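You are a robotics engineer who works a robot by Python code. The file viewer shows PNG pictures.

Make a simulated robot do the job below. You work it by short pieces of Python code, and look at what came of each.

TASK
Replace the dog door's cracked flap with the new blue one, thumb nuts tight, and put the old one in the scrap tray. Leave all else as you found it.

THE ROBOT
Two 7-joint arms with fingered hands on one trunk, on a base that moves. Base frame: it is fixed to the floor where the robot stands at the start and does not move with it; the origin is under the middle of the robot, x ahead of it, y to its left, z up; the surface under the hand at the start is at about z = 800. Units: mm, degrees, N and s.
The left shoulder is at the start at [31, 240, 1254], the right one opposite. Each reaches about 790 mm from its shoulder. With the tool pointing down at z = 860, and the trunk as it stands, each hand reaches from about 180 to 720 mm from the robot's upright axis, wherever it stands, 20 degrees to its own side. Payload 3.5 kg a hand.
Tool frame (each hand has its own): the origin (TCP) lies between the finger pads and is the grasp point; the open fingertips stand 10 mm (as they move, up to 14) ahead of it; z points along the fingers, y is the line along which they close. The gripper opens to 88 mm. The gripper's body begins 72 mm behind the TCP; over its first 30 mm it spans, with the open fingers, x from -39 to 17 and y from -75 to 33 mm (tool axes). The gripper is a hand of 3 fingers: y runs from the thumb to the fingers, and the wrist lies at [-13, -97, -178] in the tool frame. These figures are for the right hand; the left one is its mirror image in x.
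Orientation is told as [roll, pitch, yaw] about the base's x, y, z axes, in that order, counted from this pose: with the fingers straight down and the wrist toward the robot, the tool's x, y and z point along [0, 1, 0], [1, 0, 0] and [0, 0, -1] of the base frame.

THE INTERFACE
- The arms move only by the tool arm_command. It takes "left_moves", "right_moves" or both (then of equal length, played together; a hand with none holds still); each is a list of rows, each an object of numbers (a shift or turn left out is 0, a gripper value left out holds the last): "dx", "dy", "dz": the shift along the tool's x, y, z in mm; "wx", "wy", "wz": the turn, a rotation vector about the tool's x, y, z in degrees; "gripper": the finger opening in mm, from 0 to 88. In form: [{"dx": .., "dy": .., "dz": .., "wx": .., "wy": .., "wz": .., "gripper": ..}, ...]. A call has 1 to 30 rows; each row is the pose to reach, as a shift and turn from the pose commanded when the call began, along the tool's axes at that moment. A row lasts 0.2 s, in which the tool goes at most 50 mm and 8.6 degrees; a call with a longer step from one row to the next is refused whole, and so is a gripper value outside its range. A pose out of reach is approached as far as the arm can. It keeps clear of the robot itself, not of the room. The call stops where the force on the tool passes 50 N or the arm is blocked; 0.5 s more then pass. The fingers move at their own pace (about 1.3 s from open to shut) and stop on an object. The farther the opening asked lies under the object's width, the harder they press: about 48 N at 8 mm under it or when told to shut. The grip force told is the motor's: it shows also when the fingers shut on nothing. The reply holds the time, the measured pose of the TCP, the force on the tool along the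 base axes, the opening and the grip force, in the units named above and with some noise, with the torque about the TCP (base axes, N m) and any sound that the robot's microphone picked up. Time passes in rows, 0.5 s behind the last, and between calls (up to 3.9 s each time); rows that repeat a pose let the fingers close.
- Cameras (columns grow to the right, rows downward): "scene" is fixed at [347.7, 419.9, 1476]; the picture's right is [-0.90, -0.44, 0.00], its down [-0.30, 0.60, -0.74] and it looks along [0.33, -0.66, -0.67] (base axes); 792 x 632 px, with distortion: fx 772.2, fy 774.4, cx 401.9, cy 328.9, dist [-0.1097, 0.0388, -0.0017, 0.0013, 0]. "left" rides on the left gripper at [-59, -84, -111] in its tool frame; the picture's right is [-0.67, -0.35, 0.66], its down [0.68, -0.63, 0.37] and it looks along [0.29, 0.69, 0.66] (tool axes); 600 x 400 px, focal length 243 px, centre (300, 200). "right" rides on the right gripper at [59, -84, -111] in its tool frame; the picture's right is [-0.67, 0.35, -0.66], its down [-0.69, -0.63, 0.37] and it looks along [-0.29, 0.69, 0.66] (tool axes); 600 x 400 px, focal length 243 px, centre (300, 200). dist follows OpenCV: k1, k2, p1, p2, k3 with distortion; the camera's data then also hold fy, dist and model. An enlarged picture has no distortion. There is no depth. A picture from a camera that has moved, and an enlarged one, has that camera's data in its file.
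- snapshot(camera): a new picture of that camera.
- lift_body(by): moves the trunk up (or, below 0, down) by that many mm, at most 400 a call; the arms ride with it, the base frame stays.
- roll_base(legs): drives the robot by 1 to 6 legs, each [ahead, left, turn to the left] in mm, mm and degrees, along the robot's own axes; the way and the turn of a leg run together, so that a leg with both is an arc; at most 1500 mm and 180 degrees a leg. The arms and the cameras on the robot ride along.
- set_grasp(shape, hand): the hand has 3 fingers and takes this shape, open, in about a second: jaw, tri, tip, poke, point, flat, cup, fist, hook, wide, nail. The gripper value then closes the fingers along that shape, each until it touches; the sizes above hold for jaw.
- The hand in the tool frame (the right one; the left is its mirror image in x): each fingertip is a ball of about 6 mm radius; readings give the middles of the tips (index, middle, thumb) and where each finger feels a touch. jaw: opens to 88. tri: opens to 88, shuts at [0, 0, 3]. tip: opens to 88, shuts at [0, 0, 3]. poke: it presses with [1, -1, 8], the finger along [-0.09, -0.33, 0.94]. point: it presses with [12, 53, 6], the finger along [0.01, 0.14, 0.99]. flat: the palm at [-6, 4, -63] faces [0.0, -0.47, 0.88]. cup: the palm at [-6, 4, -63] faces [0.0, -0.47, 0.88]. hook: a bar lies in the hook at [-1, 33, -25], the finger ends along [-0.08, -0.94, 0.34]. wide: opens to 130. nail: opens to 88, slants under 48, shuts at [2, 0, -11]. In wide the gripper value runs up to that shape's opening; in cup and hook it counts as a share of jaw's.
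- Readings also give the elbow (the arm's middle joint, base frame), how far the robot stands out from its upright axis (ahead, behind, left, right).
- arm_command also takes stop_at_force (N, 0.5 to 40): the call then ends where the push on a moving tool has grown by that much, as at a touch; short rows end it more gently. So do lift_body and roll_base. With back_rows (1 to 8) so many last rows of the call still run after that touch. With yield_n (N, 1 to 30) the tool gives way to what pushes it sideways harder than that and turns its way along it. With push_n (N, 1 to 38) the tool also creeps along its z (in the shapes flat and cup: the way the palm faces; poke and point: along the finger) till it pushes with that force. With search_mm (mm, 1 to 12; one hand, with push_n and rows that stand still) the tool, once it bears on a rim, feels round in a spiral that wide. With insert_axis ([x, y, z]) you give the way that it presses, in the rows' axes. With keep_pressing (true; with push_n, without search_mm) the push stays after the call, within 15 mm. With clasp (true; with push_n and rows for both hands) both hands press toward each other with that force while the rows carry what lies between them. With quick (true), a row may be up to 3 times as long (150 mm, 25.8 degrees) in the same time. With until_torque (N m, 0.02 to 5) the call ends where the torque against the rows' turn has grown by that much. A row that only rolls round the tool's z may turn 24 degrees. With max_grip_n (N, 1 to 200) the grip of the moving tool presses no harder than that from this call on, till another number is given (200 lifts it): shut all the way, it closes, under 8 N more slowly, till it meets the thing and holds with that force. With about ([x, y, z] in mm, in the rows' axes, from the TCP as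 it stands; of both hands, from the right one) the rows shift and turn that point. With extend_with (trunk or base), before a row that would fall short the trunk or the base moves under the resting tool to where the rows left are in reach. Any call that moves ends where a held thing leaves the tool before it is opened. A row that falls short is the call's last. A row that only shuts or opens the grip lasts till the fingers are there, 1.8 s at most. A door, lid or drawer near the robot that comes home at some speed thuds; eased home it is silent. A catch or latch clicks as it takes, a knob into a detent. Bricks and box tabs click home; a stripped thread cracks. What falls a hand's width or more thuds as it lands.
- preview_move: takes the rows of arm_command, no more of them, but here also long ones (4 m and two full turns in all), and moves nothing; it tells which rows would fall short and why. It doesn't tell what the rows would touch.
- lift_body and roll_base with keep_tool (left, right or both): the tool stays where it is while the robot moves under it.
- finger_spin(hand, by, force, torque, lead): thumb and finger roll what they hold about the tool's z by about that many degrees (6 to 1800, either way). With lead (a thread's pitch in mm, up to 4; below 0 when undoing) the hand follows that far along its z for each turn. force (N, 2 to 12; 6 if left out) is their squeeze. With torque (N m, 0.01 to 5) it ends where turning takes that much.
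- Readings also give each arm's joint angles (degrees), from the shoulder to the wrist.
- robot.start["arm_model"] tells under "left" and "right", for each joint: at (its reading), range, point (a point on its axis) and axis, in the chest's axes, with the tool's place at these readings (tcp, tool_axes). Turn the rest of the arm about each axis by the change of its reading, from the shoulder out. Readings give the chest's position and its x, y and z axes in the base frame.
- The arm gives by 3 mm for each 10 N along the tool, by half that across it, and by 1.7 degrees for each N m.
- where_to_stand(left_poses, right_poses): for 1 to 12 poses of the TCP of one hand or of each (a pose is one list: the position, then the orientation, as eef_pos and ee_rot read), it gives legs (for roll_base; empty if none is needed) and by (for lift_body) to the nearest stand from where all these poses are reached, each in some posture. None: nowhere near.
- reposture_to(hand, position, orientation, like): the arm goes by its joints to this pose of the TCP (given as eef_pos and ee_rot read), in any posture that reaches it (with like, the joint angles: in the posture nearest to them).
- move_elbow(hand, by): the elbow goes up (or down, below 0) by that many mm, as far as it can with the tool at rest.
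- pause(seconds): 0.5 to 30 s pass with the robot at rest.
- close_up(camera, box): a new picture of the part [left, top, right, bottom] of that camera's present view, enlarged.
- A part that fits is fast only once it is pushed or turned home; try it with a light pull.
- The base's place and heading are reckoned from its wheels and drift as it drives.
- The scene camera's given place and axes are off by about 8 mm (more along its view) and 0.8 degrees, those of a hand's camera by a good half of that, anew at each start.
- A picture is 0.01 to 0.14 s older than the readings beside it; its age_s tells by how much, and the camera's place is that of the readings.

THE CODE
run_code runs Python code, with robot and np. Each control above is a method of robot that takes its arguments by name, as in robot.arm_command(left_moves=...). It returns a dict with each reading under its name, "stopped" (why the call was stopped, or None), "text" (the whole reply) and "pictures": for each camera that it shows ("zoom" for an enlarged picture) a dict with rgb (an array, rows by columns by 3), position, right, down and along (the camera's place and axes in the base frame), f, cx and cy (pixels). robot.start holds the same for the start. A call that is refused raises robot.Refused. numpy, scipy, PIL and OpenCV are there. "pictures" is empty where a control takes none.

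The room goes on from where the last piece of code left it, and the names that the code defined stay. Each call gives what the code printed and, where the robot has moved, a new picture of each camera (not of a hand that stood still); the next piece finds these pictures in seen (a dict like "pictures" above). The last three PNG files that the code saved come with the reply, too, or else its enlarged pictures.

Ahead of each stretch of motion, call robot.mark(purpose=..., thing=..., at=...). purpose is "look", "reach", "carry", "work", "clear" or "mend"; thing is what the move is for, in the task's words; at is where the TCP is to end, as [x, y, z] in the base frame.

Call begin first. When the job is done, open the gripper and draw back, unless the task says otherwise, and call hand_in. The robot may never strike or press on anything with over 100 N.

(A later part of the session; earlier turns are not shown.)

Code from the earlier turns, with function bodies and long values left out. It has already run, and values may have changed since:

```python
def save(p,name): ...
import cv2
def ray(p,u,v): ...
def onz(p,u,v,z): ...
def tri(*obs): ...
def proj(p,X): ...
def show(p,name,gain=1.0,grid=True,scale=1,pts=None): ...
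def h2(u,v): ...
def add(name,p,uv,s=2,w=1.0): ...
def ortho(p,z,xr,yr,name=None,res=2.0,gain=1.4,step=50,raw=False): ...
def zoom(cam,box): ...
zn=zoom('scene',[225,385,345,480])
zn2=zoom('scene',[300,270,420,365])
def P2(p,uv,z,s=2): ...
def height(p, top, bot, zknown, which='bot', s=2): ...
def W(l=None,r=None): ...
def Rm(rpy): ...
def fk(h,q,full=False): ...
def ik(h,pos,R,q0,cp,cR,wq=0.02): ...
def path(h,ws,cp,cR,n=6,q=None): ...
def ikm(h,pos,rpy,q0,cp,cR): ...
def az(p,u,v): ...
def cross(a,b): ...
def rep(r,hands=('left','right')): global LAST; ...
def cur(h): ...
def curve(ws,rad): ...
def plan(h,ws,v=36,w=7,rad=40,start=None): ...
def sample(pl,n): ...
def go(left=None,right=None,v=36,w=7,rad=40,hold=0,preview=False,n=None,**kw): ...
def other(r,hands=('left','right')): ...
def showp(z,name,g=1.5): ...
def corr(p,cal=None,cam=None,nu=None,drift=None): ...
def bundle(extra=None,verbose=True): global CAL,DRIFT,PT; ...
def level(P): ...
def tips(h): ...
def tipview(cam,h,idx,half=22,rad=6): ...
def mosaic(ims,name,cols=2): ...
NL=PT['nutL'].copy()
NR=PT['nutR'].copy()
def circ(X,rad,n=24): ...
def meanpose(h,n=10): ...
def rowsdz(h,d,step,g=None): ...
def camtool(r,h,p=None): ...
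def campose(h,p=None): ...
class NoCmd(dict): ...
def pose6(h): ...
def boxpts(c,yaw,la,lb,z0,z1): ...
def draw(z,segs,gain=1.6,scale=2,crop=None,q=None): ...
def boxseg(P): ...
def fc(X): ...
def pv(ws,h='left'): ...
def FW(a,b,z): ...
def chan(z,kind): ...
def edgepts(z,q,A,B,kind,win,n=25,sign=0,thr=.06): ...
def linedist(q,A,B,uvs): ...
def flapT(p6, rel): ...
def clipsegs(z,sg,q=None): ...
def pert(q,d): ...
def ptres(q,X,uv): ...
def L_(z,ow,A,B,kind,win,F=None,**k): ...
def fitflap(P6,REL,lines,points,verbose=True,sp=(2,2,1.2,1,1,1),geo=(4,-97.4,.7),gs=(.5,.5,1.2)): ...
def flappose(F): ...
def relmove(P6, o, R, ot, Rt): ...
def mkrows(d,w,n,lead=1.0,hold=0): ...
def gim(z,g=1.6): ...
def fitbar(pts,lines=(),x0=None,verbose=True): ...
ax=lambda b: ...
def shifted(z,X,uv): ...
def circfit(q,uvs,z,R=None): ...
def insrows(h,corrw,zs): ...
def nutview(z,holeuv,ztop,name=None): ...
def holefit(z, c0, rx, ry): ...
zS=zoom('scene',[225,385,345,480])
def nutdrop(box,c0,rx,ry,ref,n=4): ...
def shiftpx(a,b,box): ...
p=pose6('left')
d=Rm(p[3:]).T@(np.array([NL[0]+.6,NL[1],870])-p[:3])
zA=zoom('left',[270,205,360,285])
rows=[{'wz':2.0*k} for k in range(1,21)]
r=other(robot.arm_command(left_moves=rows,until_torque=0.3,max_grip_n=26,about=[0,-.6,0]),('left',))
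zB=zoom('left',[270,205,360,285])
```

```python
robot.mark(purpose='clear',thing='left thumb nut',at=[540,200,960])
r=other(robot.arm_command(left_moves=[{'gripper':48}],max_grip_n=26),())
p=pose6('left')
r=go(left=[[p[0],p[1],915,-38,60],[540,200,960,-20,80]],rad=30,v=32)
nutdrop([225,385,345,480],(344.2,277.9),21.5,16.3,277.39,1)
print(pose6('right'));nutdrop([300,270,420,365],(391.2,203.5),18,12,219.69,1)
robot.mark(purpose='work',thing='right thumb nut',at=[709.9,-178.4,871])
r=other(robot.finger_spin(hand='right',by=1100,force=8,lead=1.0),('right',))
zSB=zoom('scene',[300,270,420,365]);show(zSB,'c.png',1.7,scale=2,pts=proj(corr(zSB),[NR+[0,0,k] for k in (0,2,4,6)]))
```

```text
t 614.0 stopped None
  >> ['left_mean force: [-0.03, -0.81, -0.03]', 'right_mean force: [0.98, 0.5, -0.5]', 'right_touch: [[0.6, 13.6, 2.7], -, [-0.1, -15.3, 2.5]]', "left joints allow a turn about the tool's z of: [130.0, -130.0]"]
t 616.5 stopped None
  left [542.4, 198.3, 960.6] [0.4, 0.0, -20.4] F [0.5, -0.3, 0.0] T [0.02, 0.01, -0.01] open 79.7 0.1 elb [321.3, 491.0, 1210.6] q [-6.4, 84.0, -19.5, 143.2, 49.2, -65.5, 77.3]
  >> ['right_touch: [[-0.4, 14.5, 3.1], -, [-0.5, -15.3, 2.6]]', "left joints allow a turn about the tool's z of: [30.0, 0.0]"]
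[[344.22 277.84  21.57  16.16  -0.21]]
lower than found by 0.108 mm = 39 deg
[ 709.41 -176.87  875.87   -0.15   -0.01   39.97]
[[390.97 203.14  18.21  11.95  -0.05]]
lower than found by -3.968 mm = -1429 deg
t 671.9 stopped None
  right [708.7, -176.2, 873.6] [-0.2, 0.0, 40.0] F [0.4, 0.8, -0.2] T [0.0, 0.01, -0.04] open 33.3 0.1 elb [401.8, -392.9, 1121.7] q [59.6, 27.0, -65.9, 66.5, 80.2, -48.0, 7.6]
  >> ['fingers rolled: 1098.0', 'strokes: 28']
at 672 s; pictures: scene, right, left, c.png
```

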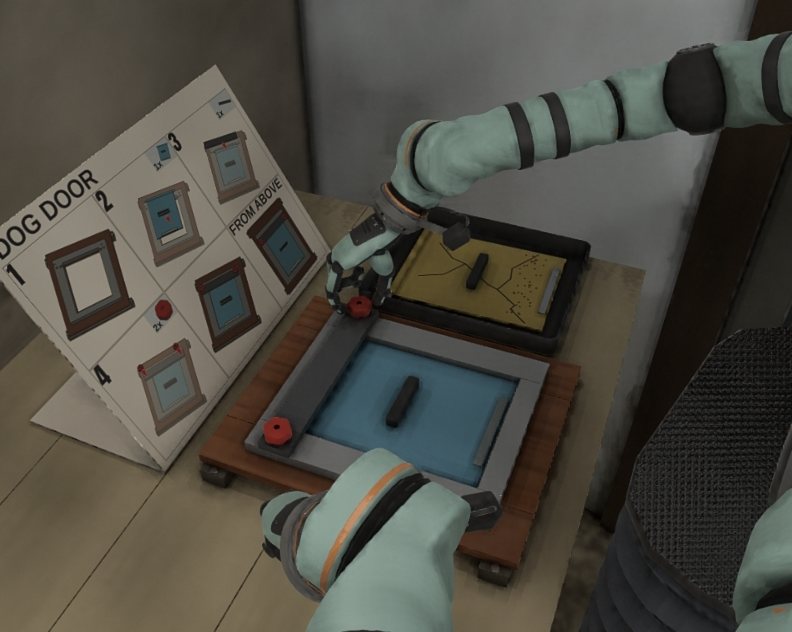

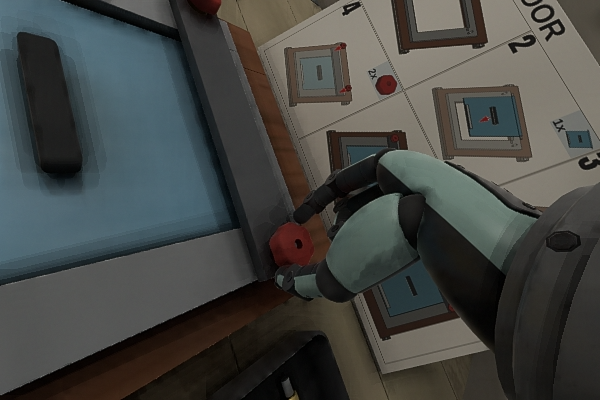

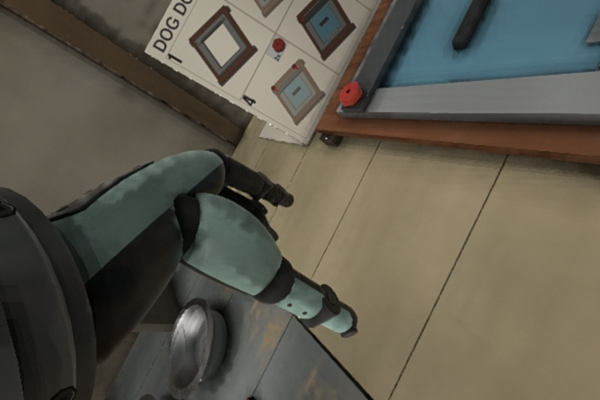

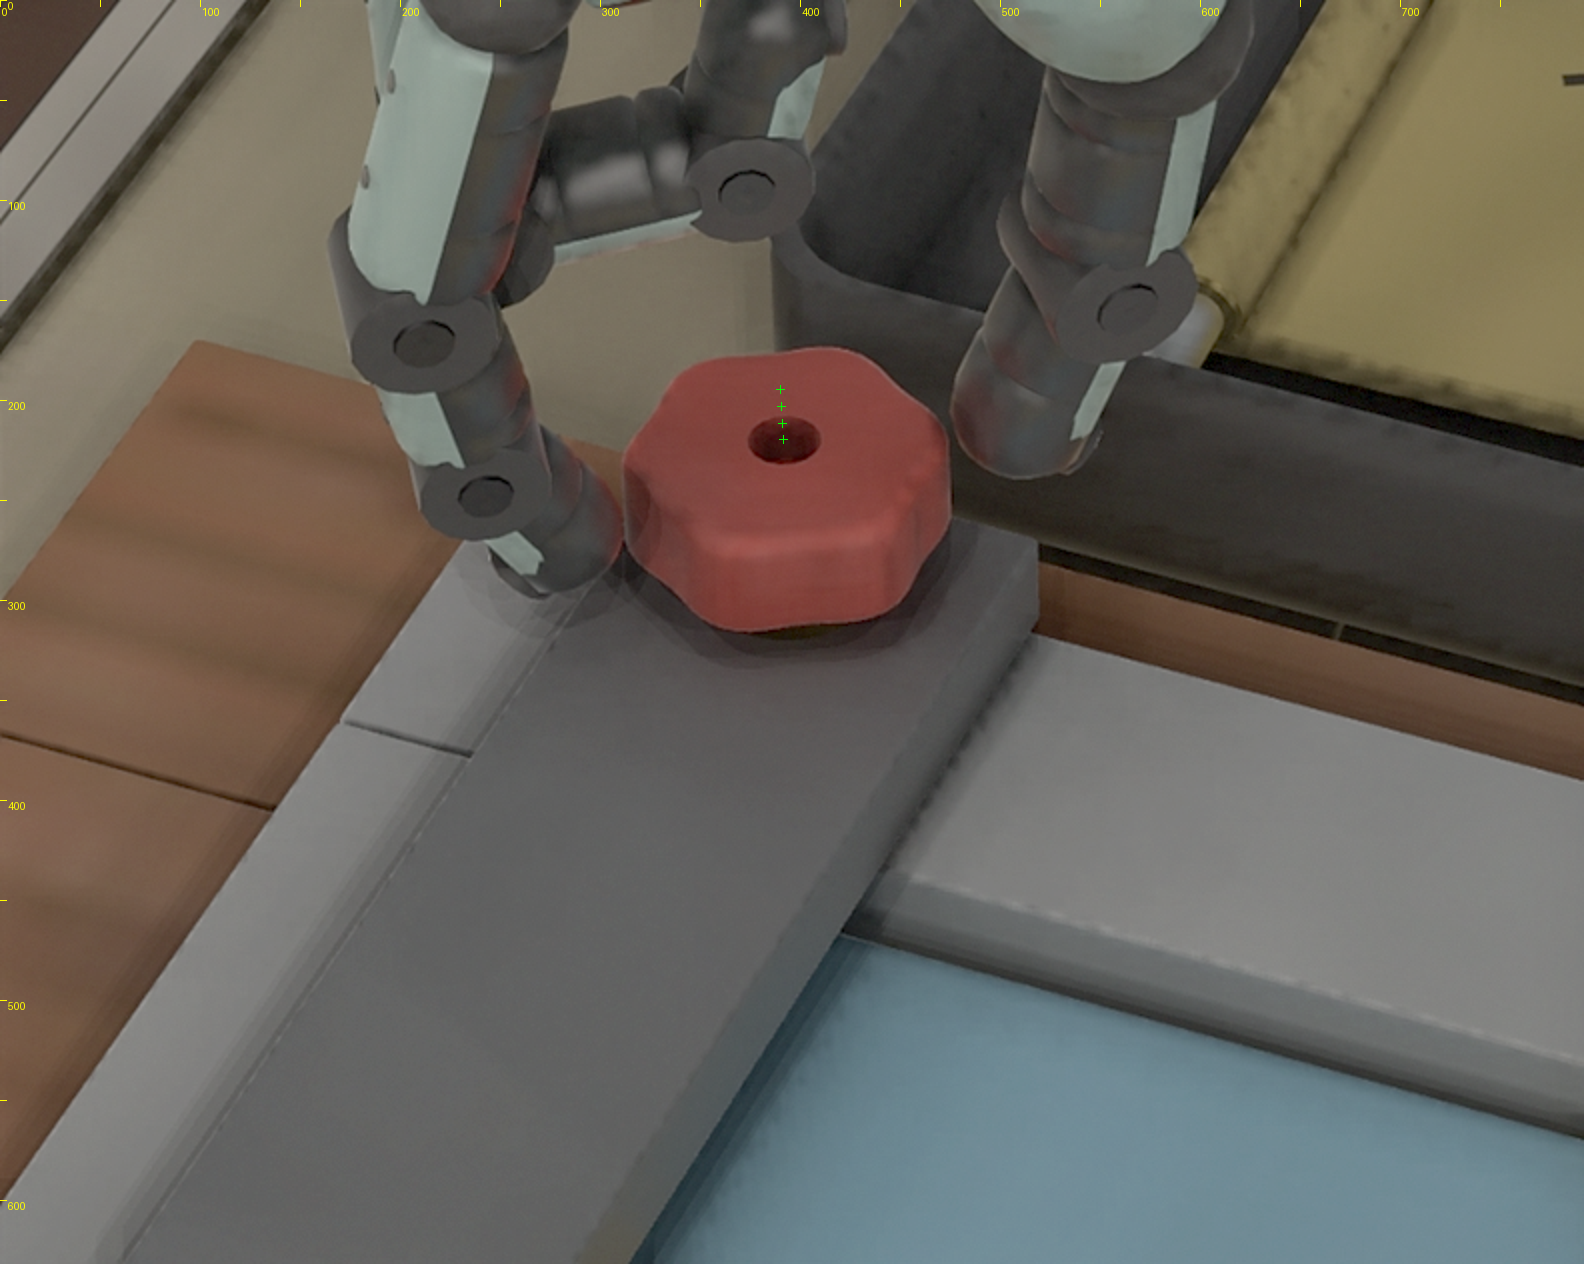

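```python
nutdrop([300,270,420,365],(391.7,219.7),18,12,219.69,1)
nutdrop([225,385,345,480],(344.2,277.9),21.5,16.3,277.39,1)
zSB=zoom('scene',[300,270,420,365]);zS=zoom('scene',[225,385,345,480])
mosaic([nutview(zSB,(391.7,219.9),874),nutview(zn2,(391.7,219.7),874),nutview(zS,(344.2,277.8),874),nutview(zn,(344.2,277.4),874)],'a.png',2)
print(pose6('right'))
```

```text
[[391.74 219.74  18.09  11.95  -0.05]]
lower than found by 0.012 mm = 4 deg
[[344.22 277.85  21.58  16.16  -0.21]]
lower than found by 0.110 mm = 40 deg
[ 708.71 -177.34  873.13   -0.19    0.02   40.02]
at 672 s; pictures: a.png
```

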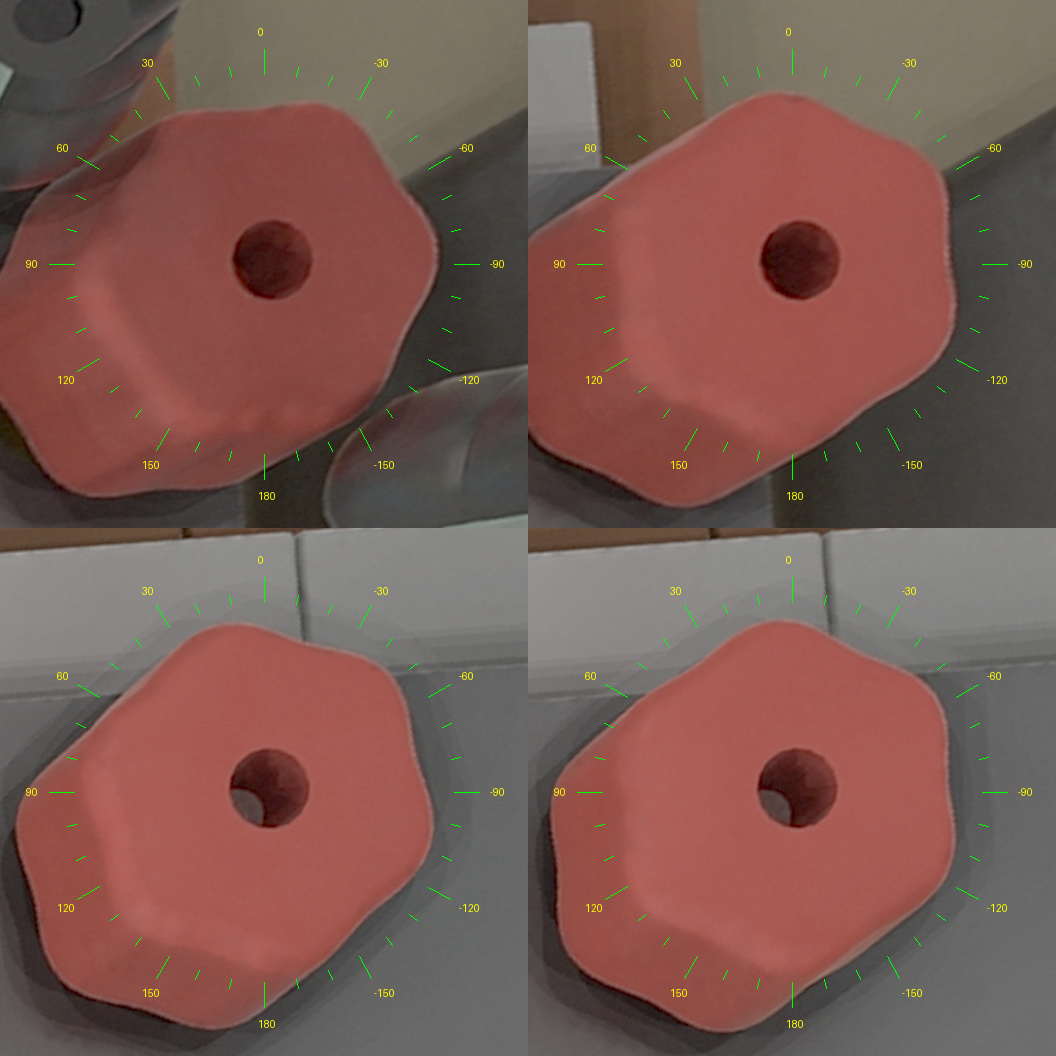

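```python
r=go(right=[[NR[0]+.5,NR[1]+.5,870,0,0,65,42]],w=7)
print(pose6('right'))
r=other(robot.arm_command(right_moves=[{'gripper':8}]*7,max_grip_n=26),('right',));print(r['right_fingertips'])
zA=zoom('right',[245,205,335,285])
rows=[{'wz':2.5*k} for k in range(1,25)]
r=other(robot.arm_command(right_moves=rows,until_torque=0.3,max_grip_n=26,about=[0,-.6,0]),('right',));print(r['right_fingertips'])
zB=zoom('right',[245,205,335,285]);zSB=zoom('scene',[300,270,420,365])
mosaic([gim(zA,1.8),gim(zB,1.8),nutview(zSB,(391.7,219.9),874)],'a.png',3);nutdrop([300,270,420,365],(391.7,219.9),18,12,219.69,1)
```

```text
t 673.5 stopped None
  right [711.1, -178.2, 870.4] [0.0, -0.2, 65.0] F [0.3, 0.7, 0.2] T [0.02, 0.01, -0.03] open 40.8 0.0 elb [415.2, -359.8, 1118.6] q [60.7, 20.1, -57.6, 48.7, 107.5, -61.7, -37.8]
  >> ["right joints allow a turn about the tool's z of: [140.0, -20.0]"]
[ 711.28 -178.71  870.22   -0.04   -0.19   65.01]
t 675.6 stopped None
  right [712.1, -178.4, 870.5] [-0.1, -0.1, 64.9] F [3.2, -1.9, 1.0] T [-0.02, 0.02, -0.01] open 20.3 26.2 elb [415.2, -359.8, 1118.6] q [60.6, 20.2, -57.6, 48.9, 107.3, -61.5, -37.5]
  >> ['left_mean force: [-0.17, -0.13, 0.07]', 'right_mean force: [2.05, -1.34, 0.13]', 'right_touch: [[0.7, 13.9, 3.5], -, [-0.2, -14.3, 1.5]]', "right joints allow a turn about the tool's z of: [140.0, -20.0]"]
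[[0.2, 16.1, 2.3], [-6.8, -2.2, -48.9], [-1.0, -18.7, 3.0]]
t 682.7 stopped None
  right [711.9, -181.9, 869.6] [-0.1, -0.2, 5.2] F [-1.9, -5.6, 0.2] T [0.05, 0.02, 0.19] open 19.0 26.0 elb [396.5, -382.8, 1098.2] q [55.9, 23.9, -63.6, 74.1, 48.4, -65.1, 67.4]
  >> ['right_touch: [[-0.5, 13.5, 3.5], -, [0.3, -15.1, 2.2]]', "right joints allow a turn about the tool's z of: [80.0, -80.0]"]
[[-0.6, 15.3, 2.6], [-6.8, -2.2, -48.9], [-0.8, -17.9, 2.5]]
[[391.73 220.13  18.19  11.83  -0.04]]
lower than found by 0.106 mm = 38 deg
at 683 s; pictures: scene, right, a.png
```

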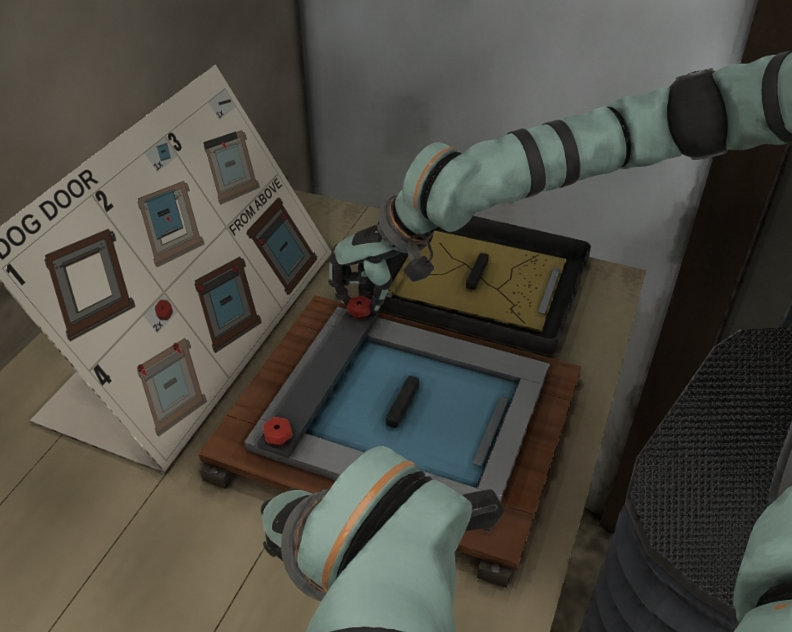

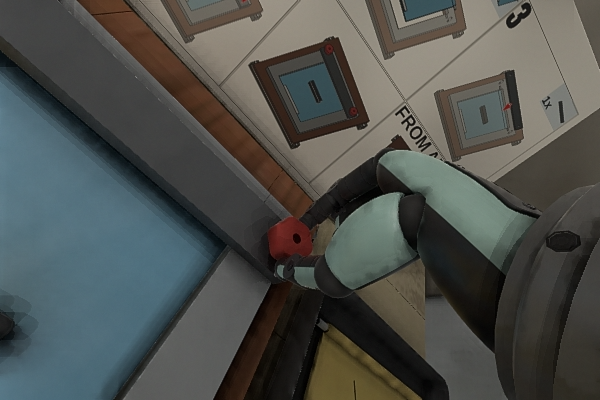

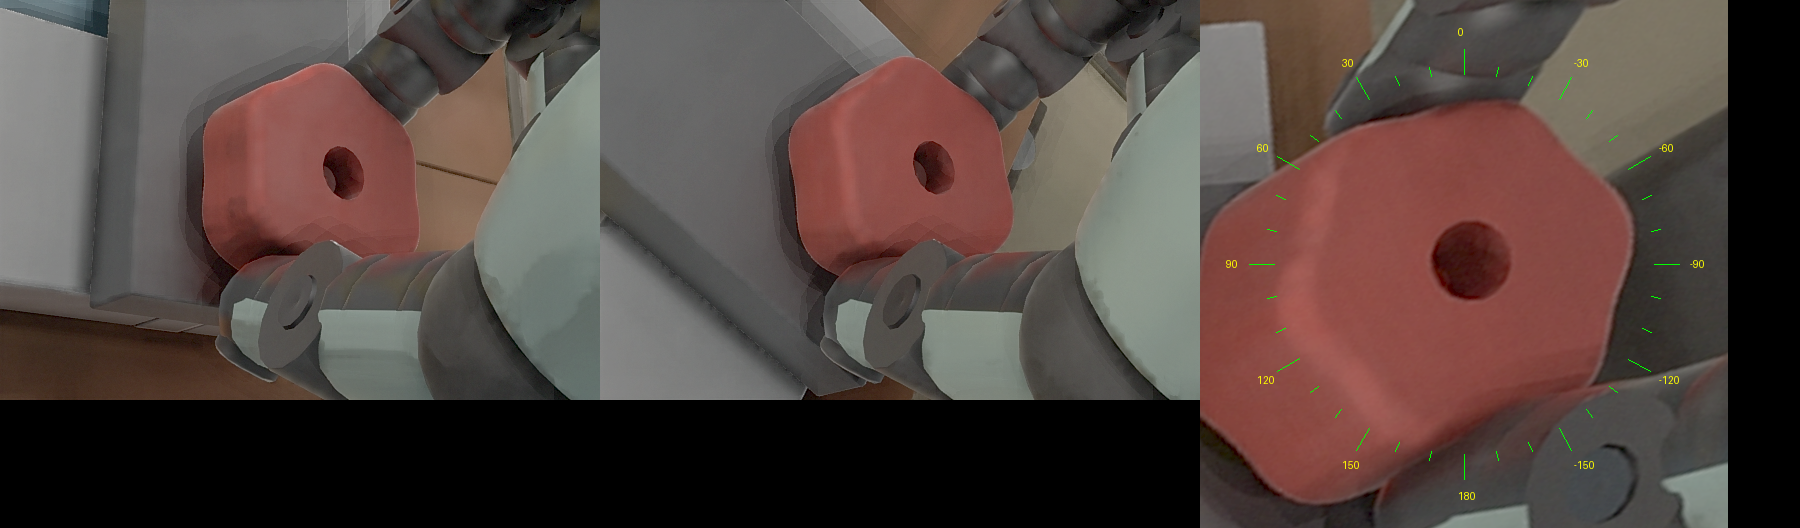

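```python
rows=[{'wz':1.5*k,'dx':min(.4*k,1.2)*-1} for k in range(1,21)]
r=other(robot.arm_command(right_moves=rows,until_torque=0.14,max_grip_n=26),('right',));print(r['right_fingertips'])
zC=zoom('right',[245,205,335,285]);zSB=zoom('scene',[300,270,420,365])
mosaic([gim(zB,1.8),gim(zC,1.8),nutview(zSB,(391.7,220.1),874)],'a.png',3);nutdrop([300,270,420,365],(391.7,220.1),18,12,219.69,1)
```

```text
t 687.7 stopped None
  right [709.3, -185.2, 868.5] [-0.1, -0.5, -24.8] F [-10.6, -12.0, -0.8] T [-0.02, -0.03, 0.21] open 17.7 26.1 elb [396.0, -336.8, 1079.0] q [53.7, 14.7, -58.0, 69.9, 41.1, -89.8, 101.8]
  >> ['right_touch: [[0.7, 11.1, 3.4], -, [0.7, -13.7, 1.5]]', "right joints allow a turn about the tool's z of: [50.0, -110.0]"]
[[0.2, 13.6, 3.2], [-6.7, -1.9, -49.4], [-0.7, -17.1, 1.9]]
[[391.69 220.21  18.16  11.89  -0.05]]
lower than found by 0.124 mm = 45 deg
at 688 s; pictures: scene, right, a.png
```

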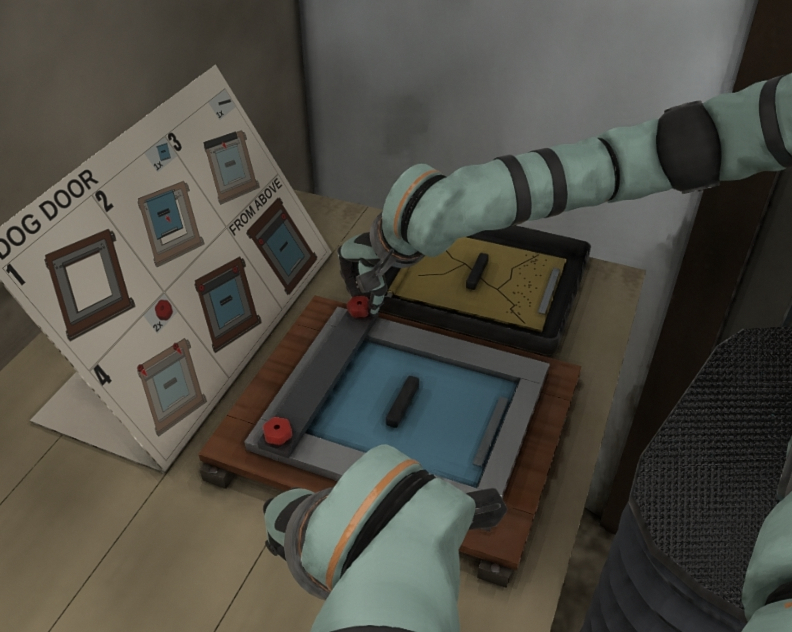

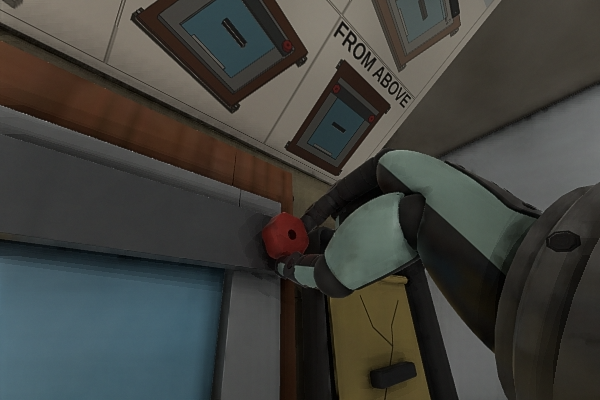

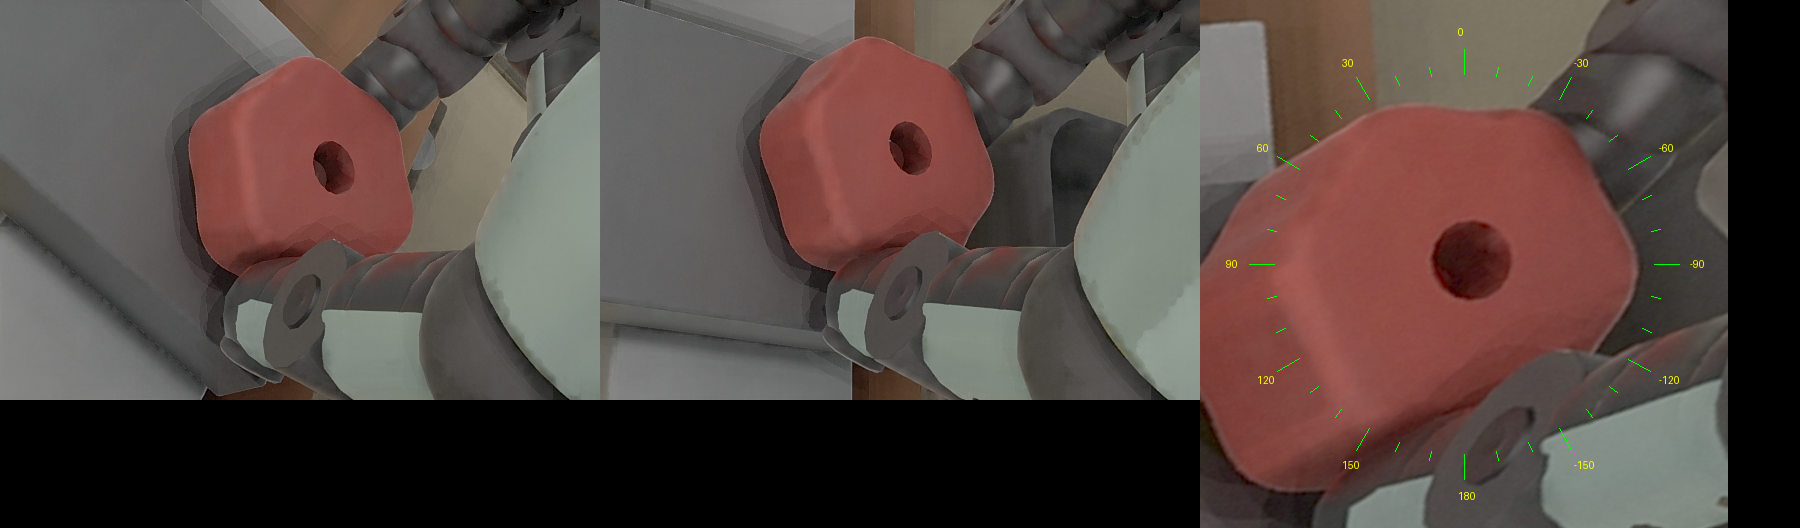

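```python
robot.mark(purpose='clear',thing='right thumb nut',at=[600,-230,965])
r=robot.arm_command(right_moves=[{'gripper':50}])
other(r,['right'])
print(r['text'][:1500])
print(pose6('right'))
```

```text
t 689.6 stopped None
  right [710.4, -182.6, 868.5] [-0.2, -0.5, -24.9] F [0.4, -0.4, 0.4] T [-0.02, 0.02, -0.02] open 49.4 0.0 elb [395.2, -337.2, 1080.8] q [53.6, 14.8, -57.9, 70.2, 41.1, -90.0, 101.9]
  >> ['left_mean force: [-0.04, -0.21, -0.14]', 'right_mean force: [-2.83, -3.1, 0.45]', "right joints allow a turn about the tool's z of: [50.0, -110.0]"]
time_s: 689.6
left_eef_pos: [543.0, 198.7, 959.6]
left_ee_rot: [0.3, 0.2, -20.3]
left_ft_force: [0.4, 0.4, 0.0]
left_mean force: [-0.04, -0.21, -0.14]
left_wrist_torque: [0.03, -0.02, -0.02]
left_opening: 79.7
left_gripper_force: 0.0
left_shape: tip
left_fingertips: [[0.3, 45.5, 3.1], [7.1, -2.9, -40.6], [0.3, -46.5, 1.5]]
left_joint angles: [-6.0, 83.8, -19.8, 143.0, 49.4, -65.8, 77.2]
left_elbow: [319.8, 487.0, 1206.8]
right_eef_pos: [710.4, -182.6, 868.5]
right_ee_rot: [-0.2, -0.5, -24.9]
right_ft_force: [0.4, -0.4, 0.4]
right_mean force: [-2.83, -3.1, 0.45]
right_wrist_torque: [-0.02, 0.02, -0.02]
right_opening: 49.4
right_gripper_force: 0.0
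right_shape: tip
right_fingertips: [[0.4, 31.1, 2.9], [-7.2, -2.9, -40.2], [-0.1, -32.5, 1.7]]
right_joint angles: [53.6, 14.8, -57.9, 70.2, 41.1, -90.0, 101.9]
right_elbow: [395.2, -337.2, 1080.8]
right joints allow a turn about the tool's z of: [50.0, -110.0]
trunk travel left (down, up): [-330.0, 125.0]
robot x, y, heading: [173.4, -35.6, -12.4]
stands out: [603.0, 257.0, 610.0, 323.0]
chest position: [160.6, -27.7, 1255.5]
chest axes: [[0.9757, -0.2146, -0.0448], [0.2147, 0.9767, -0.0013], [0.044, -0.0083, 0.999]]
[ 709.66 -182.73  868.8    -0.18   -0.47  -24.86]
at 690 s; pictures: scene, right
```

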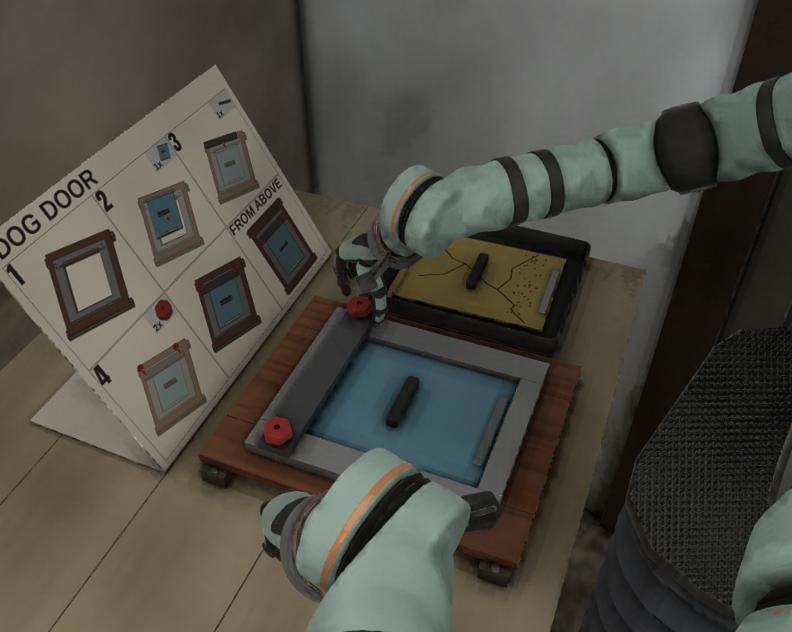

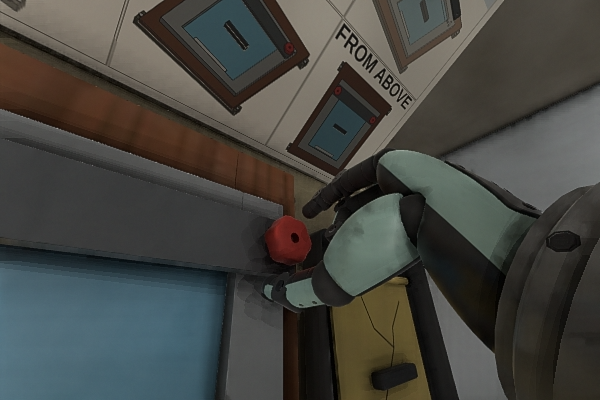

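```python
p=pose6('right')
r=go(right=[[p[0],p[1],915,-20,60],[600,-230,965,15,80]],rad=30)
print(pose6('right'))
z=zoom('scene',[190,220,620,600]); show(z,'final.png',1.3)
print(nutdrop([300,270,420,365],(391.7,220.1),18,12,219.69,1))
print(nutdrop([225,385,345,480],(344.2,277.9),21.5,16.3,277.39,1))
```

```text
t 691.7 stopped None
  right [602.9, -227.5, 966.2] [0.5, -0.1, 14.6] F [0.0, 0.4, 0.0] T [-0.01, -0.02, -0.01] open 79.8 0.0 elb [326.0, -483.1, 1117.0] q [46.6, 45.7, -51.8, 113.9, 62.7, -82.4, 66.7]
  >> ["right joints allow a turn about the tool's z of: [60.0, -280.0]"]
[ 602.24 -227.74  966.79    0.51   -0.15   14.65]
[[391.75 220.12  18.2   11.83  -0.05]]
lower than found by 0.103 mm = 37 deg
None
[[344.23 277.85  21.54  16.18  -0.21]]
lower than found by 0.111 mm = 40 deg
None
at 692 s; pictures: scene, right, final.png
```

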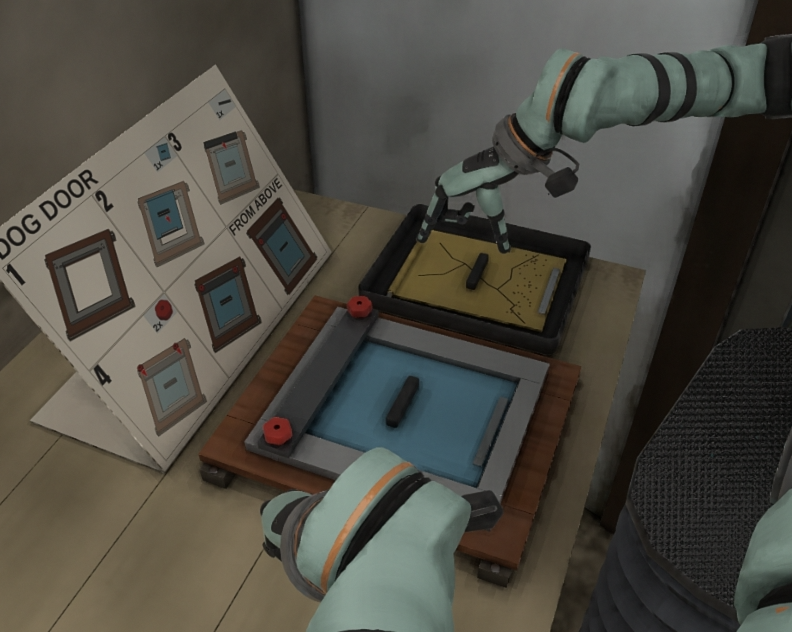

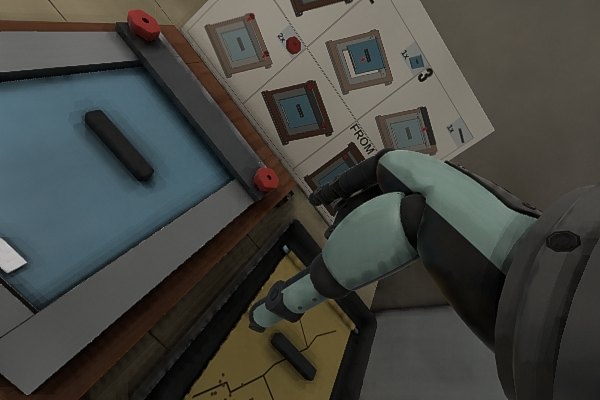

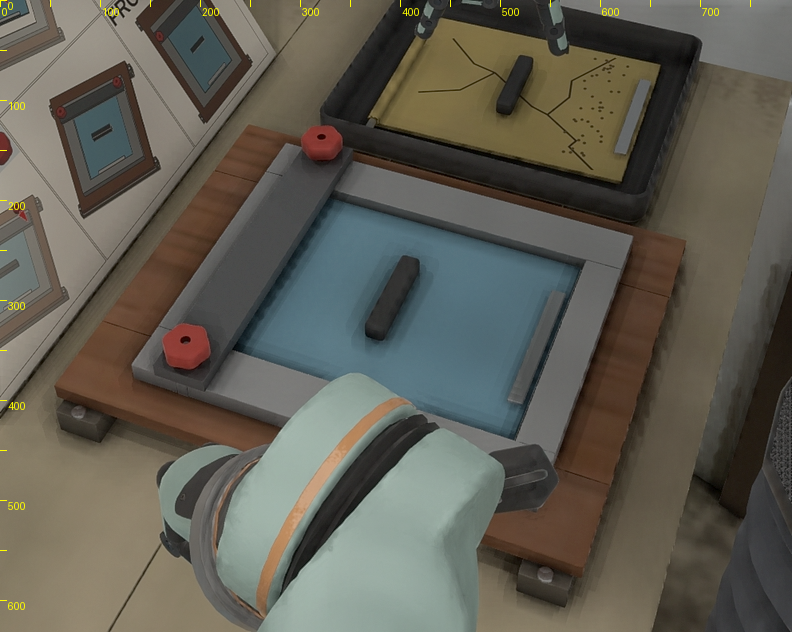

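Request:
hand_in()

```text
Handed in.
```

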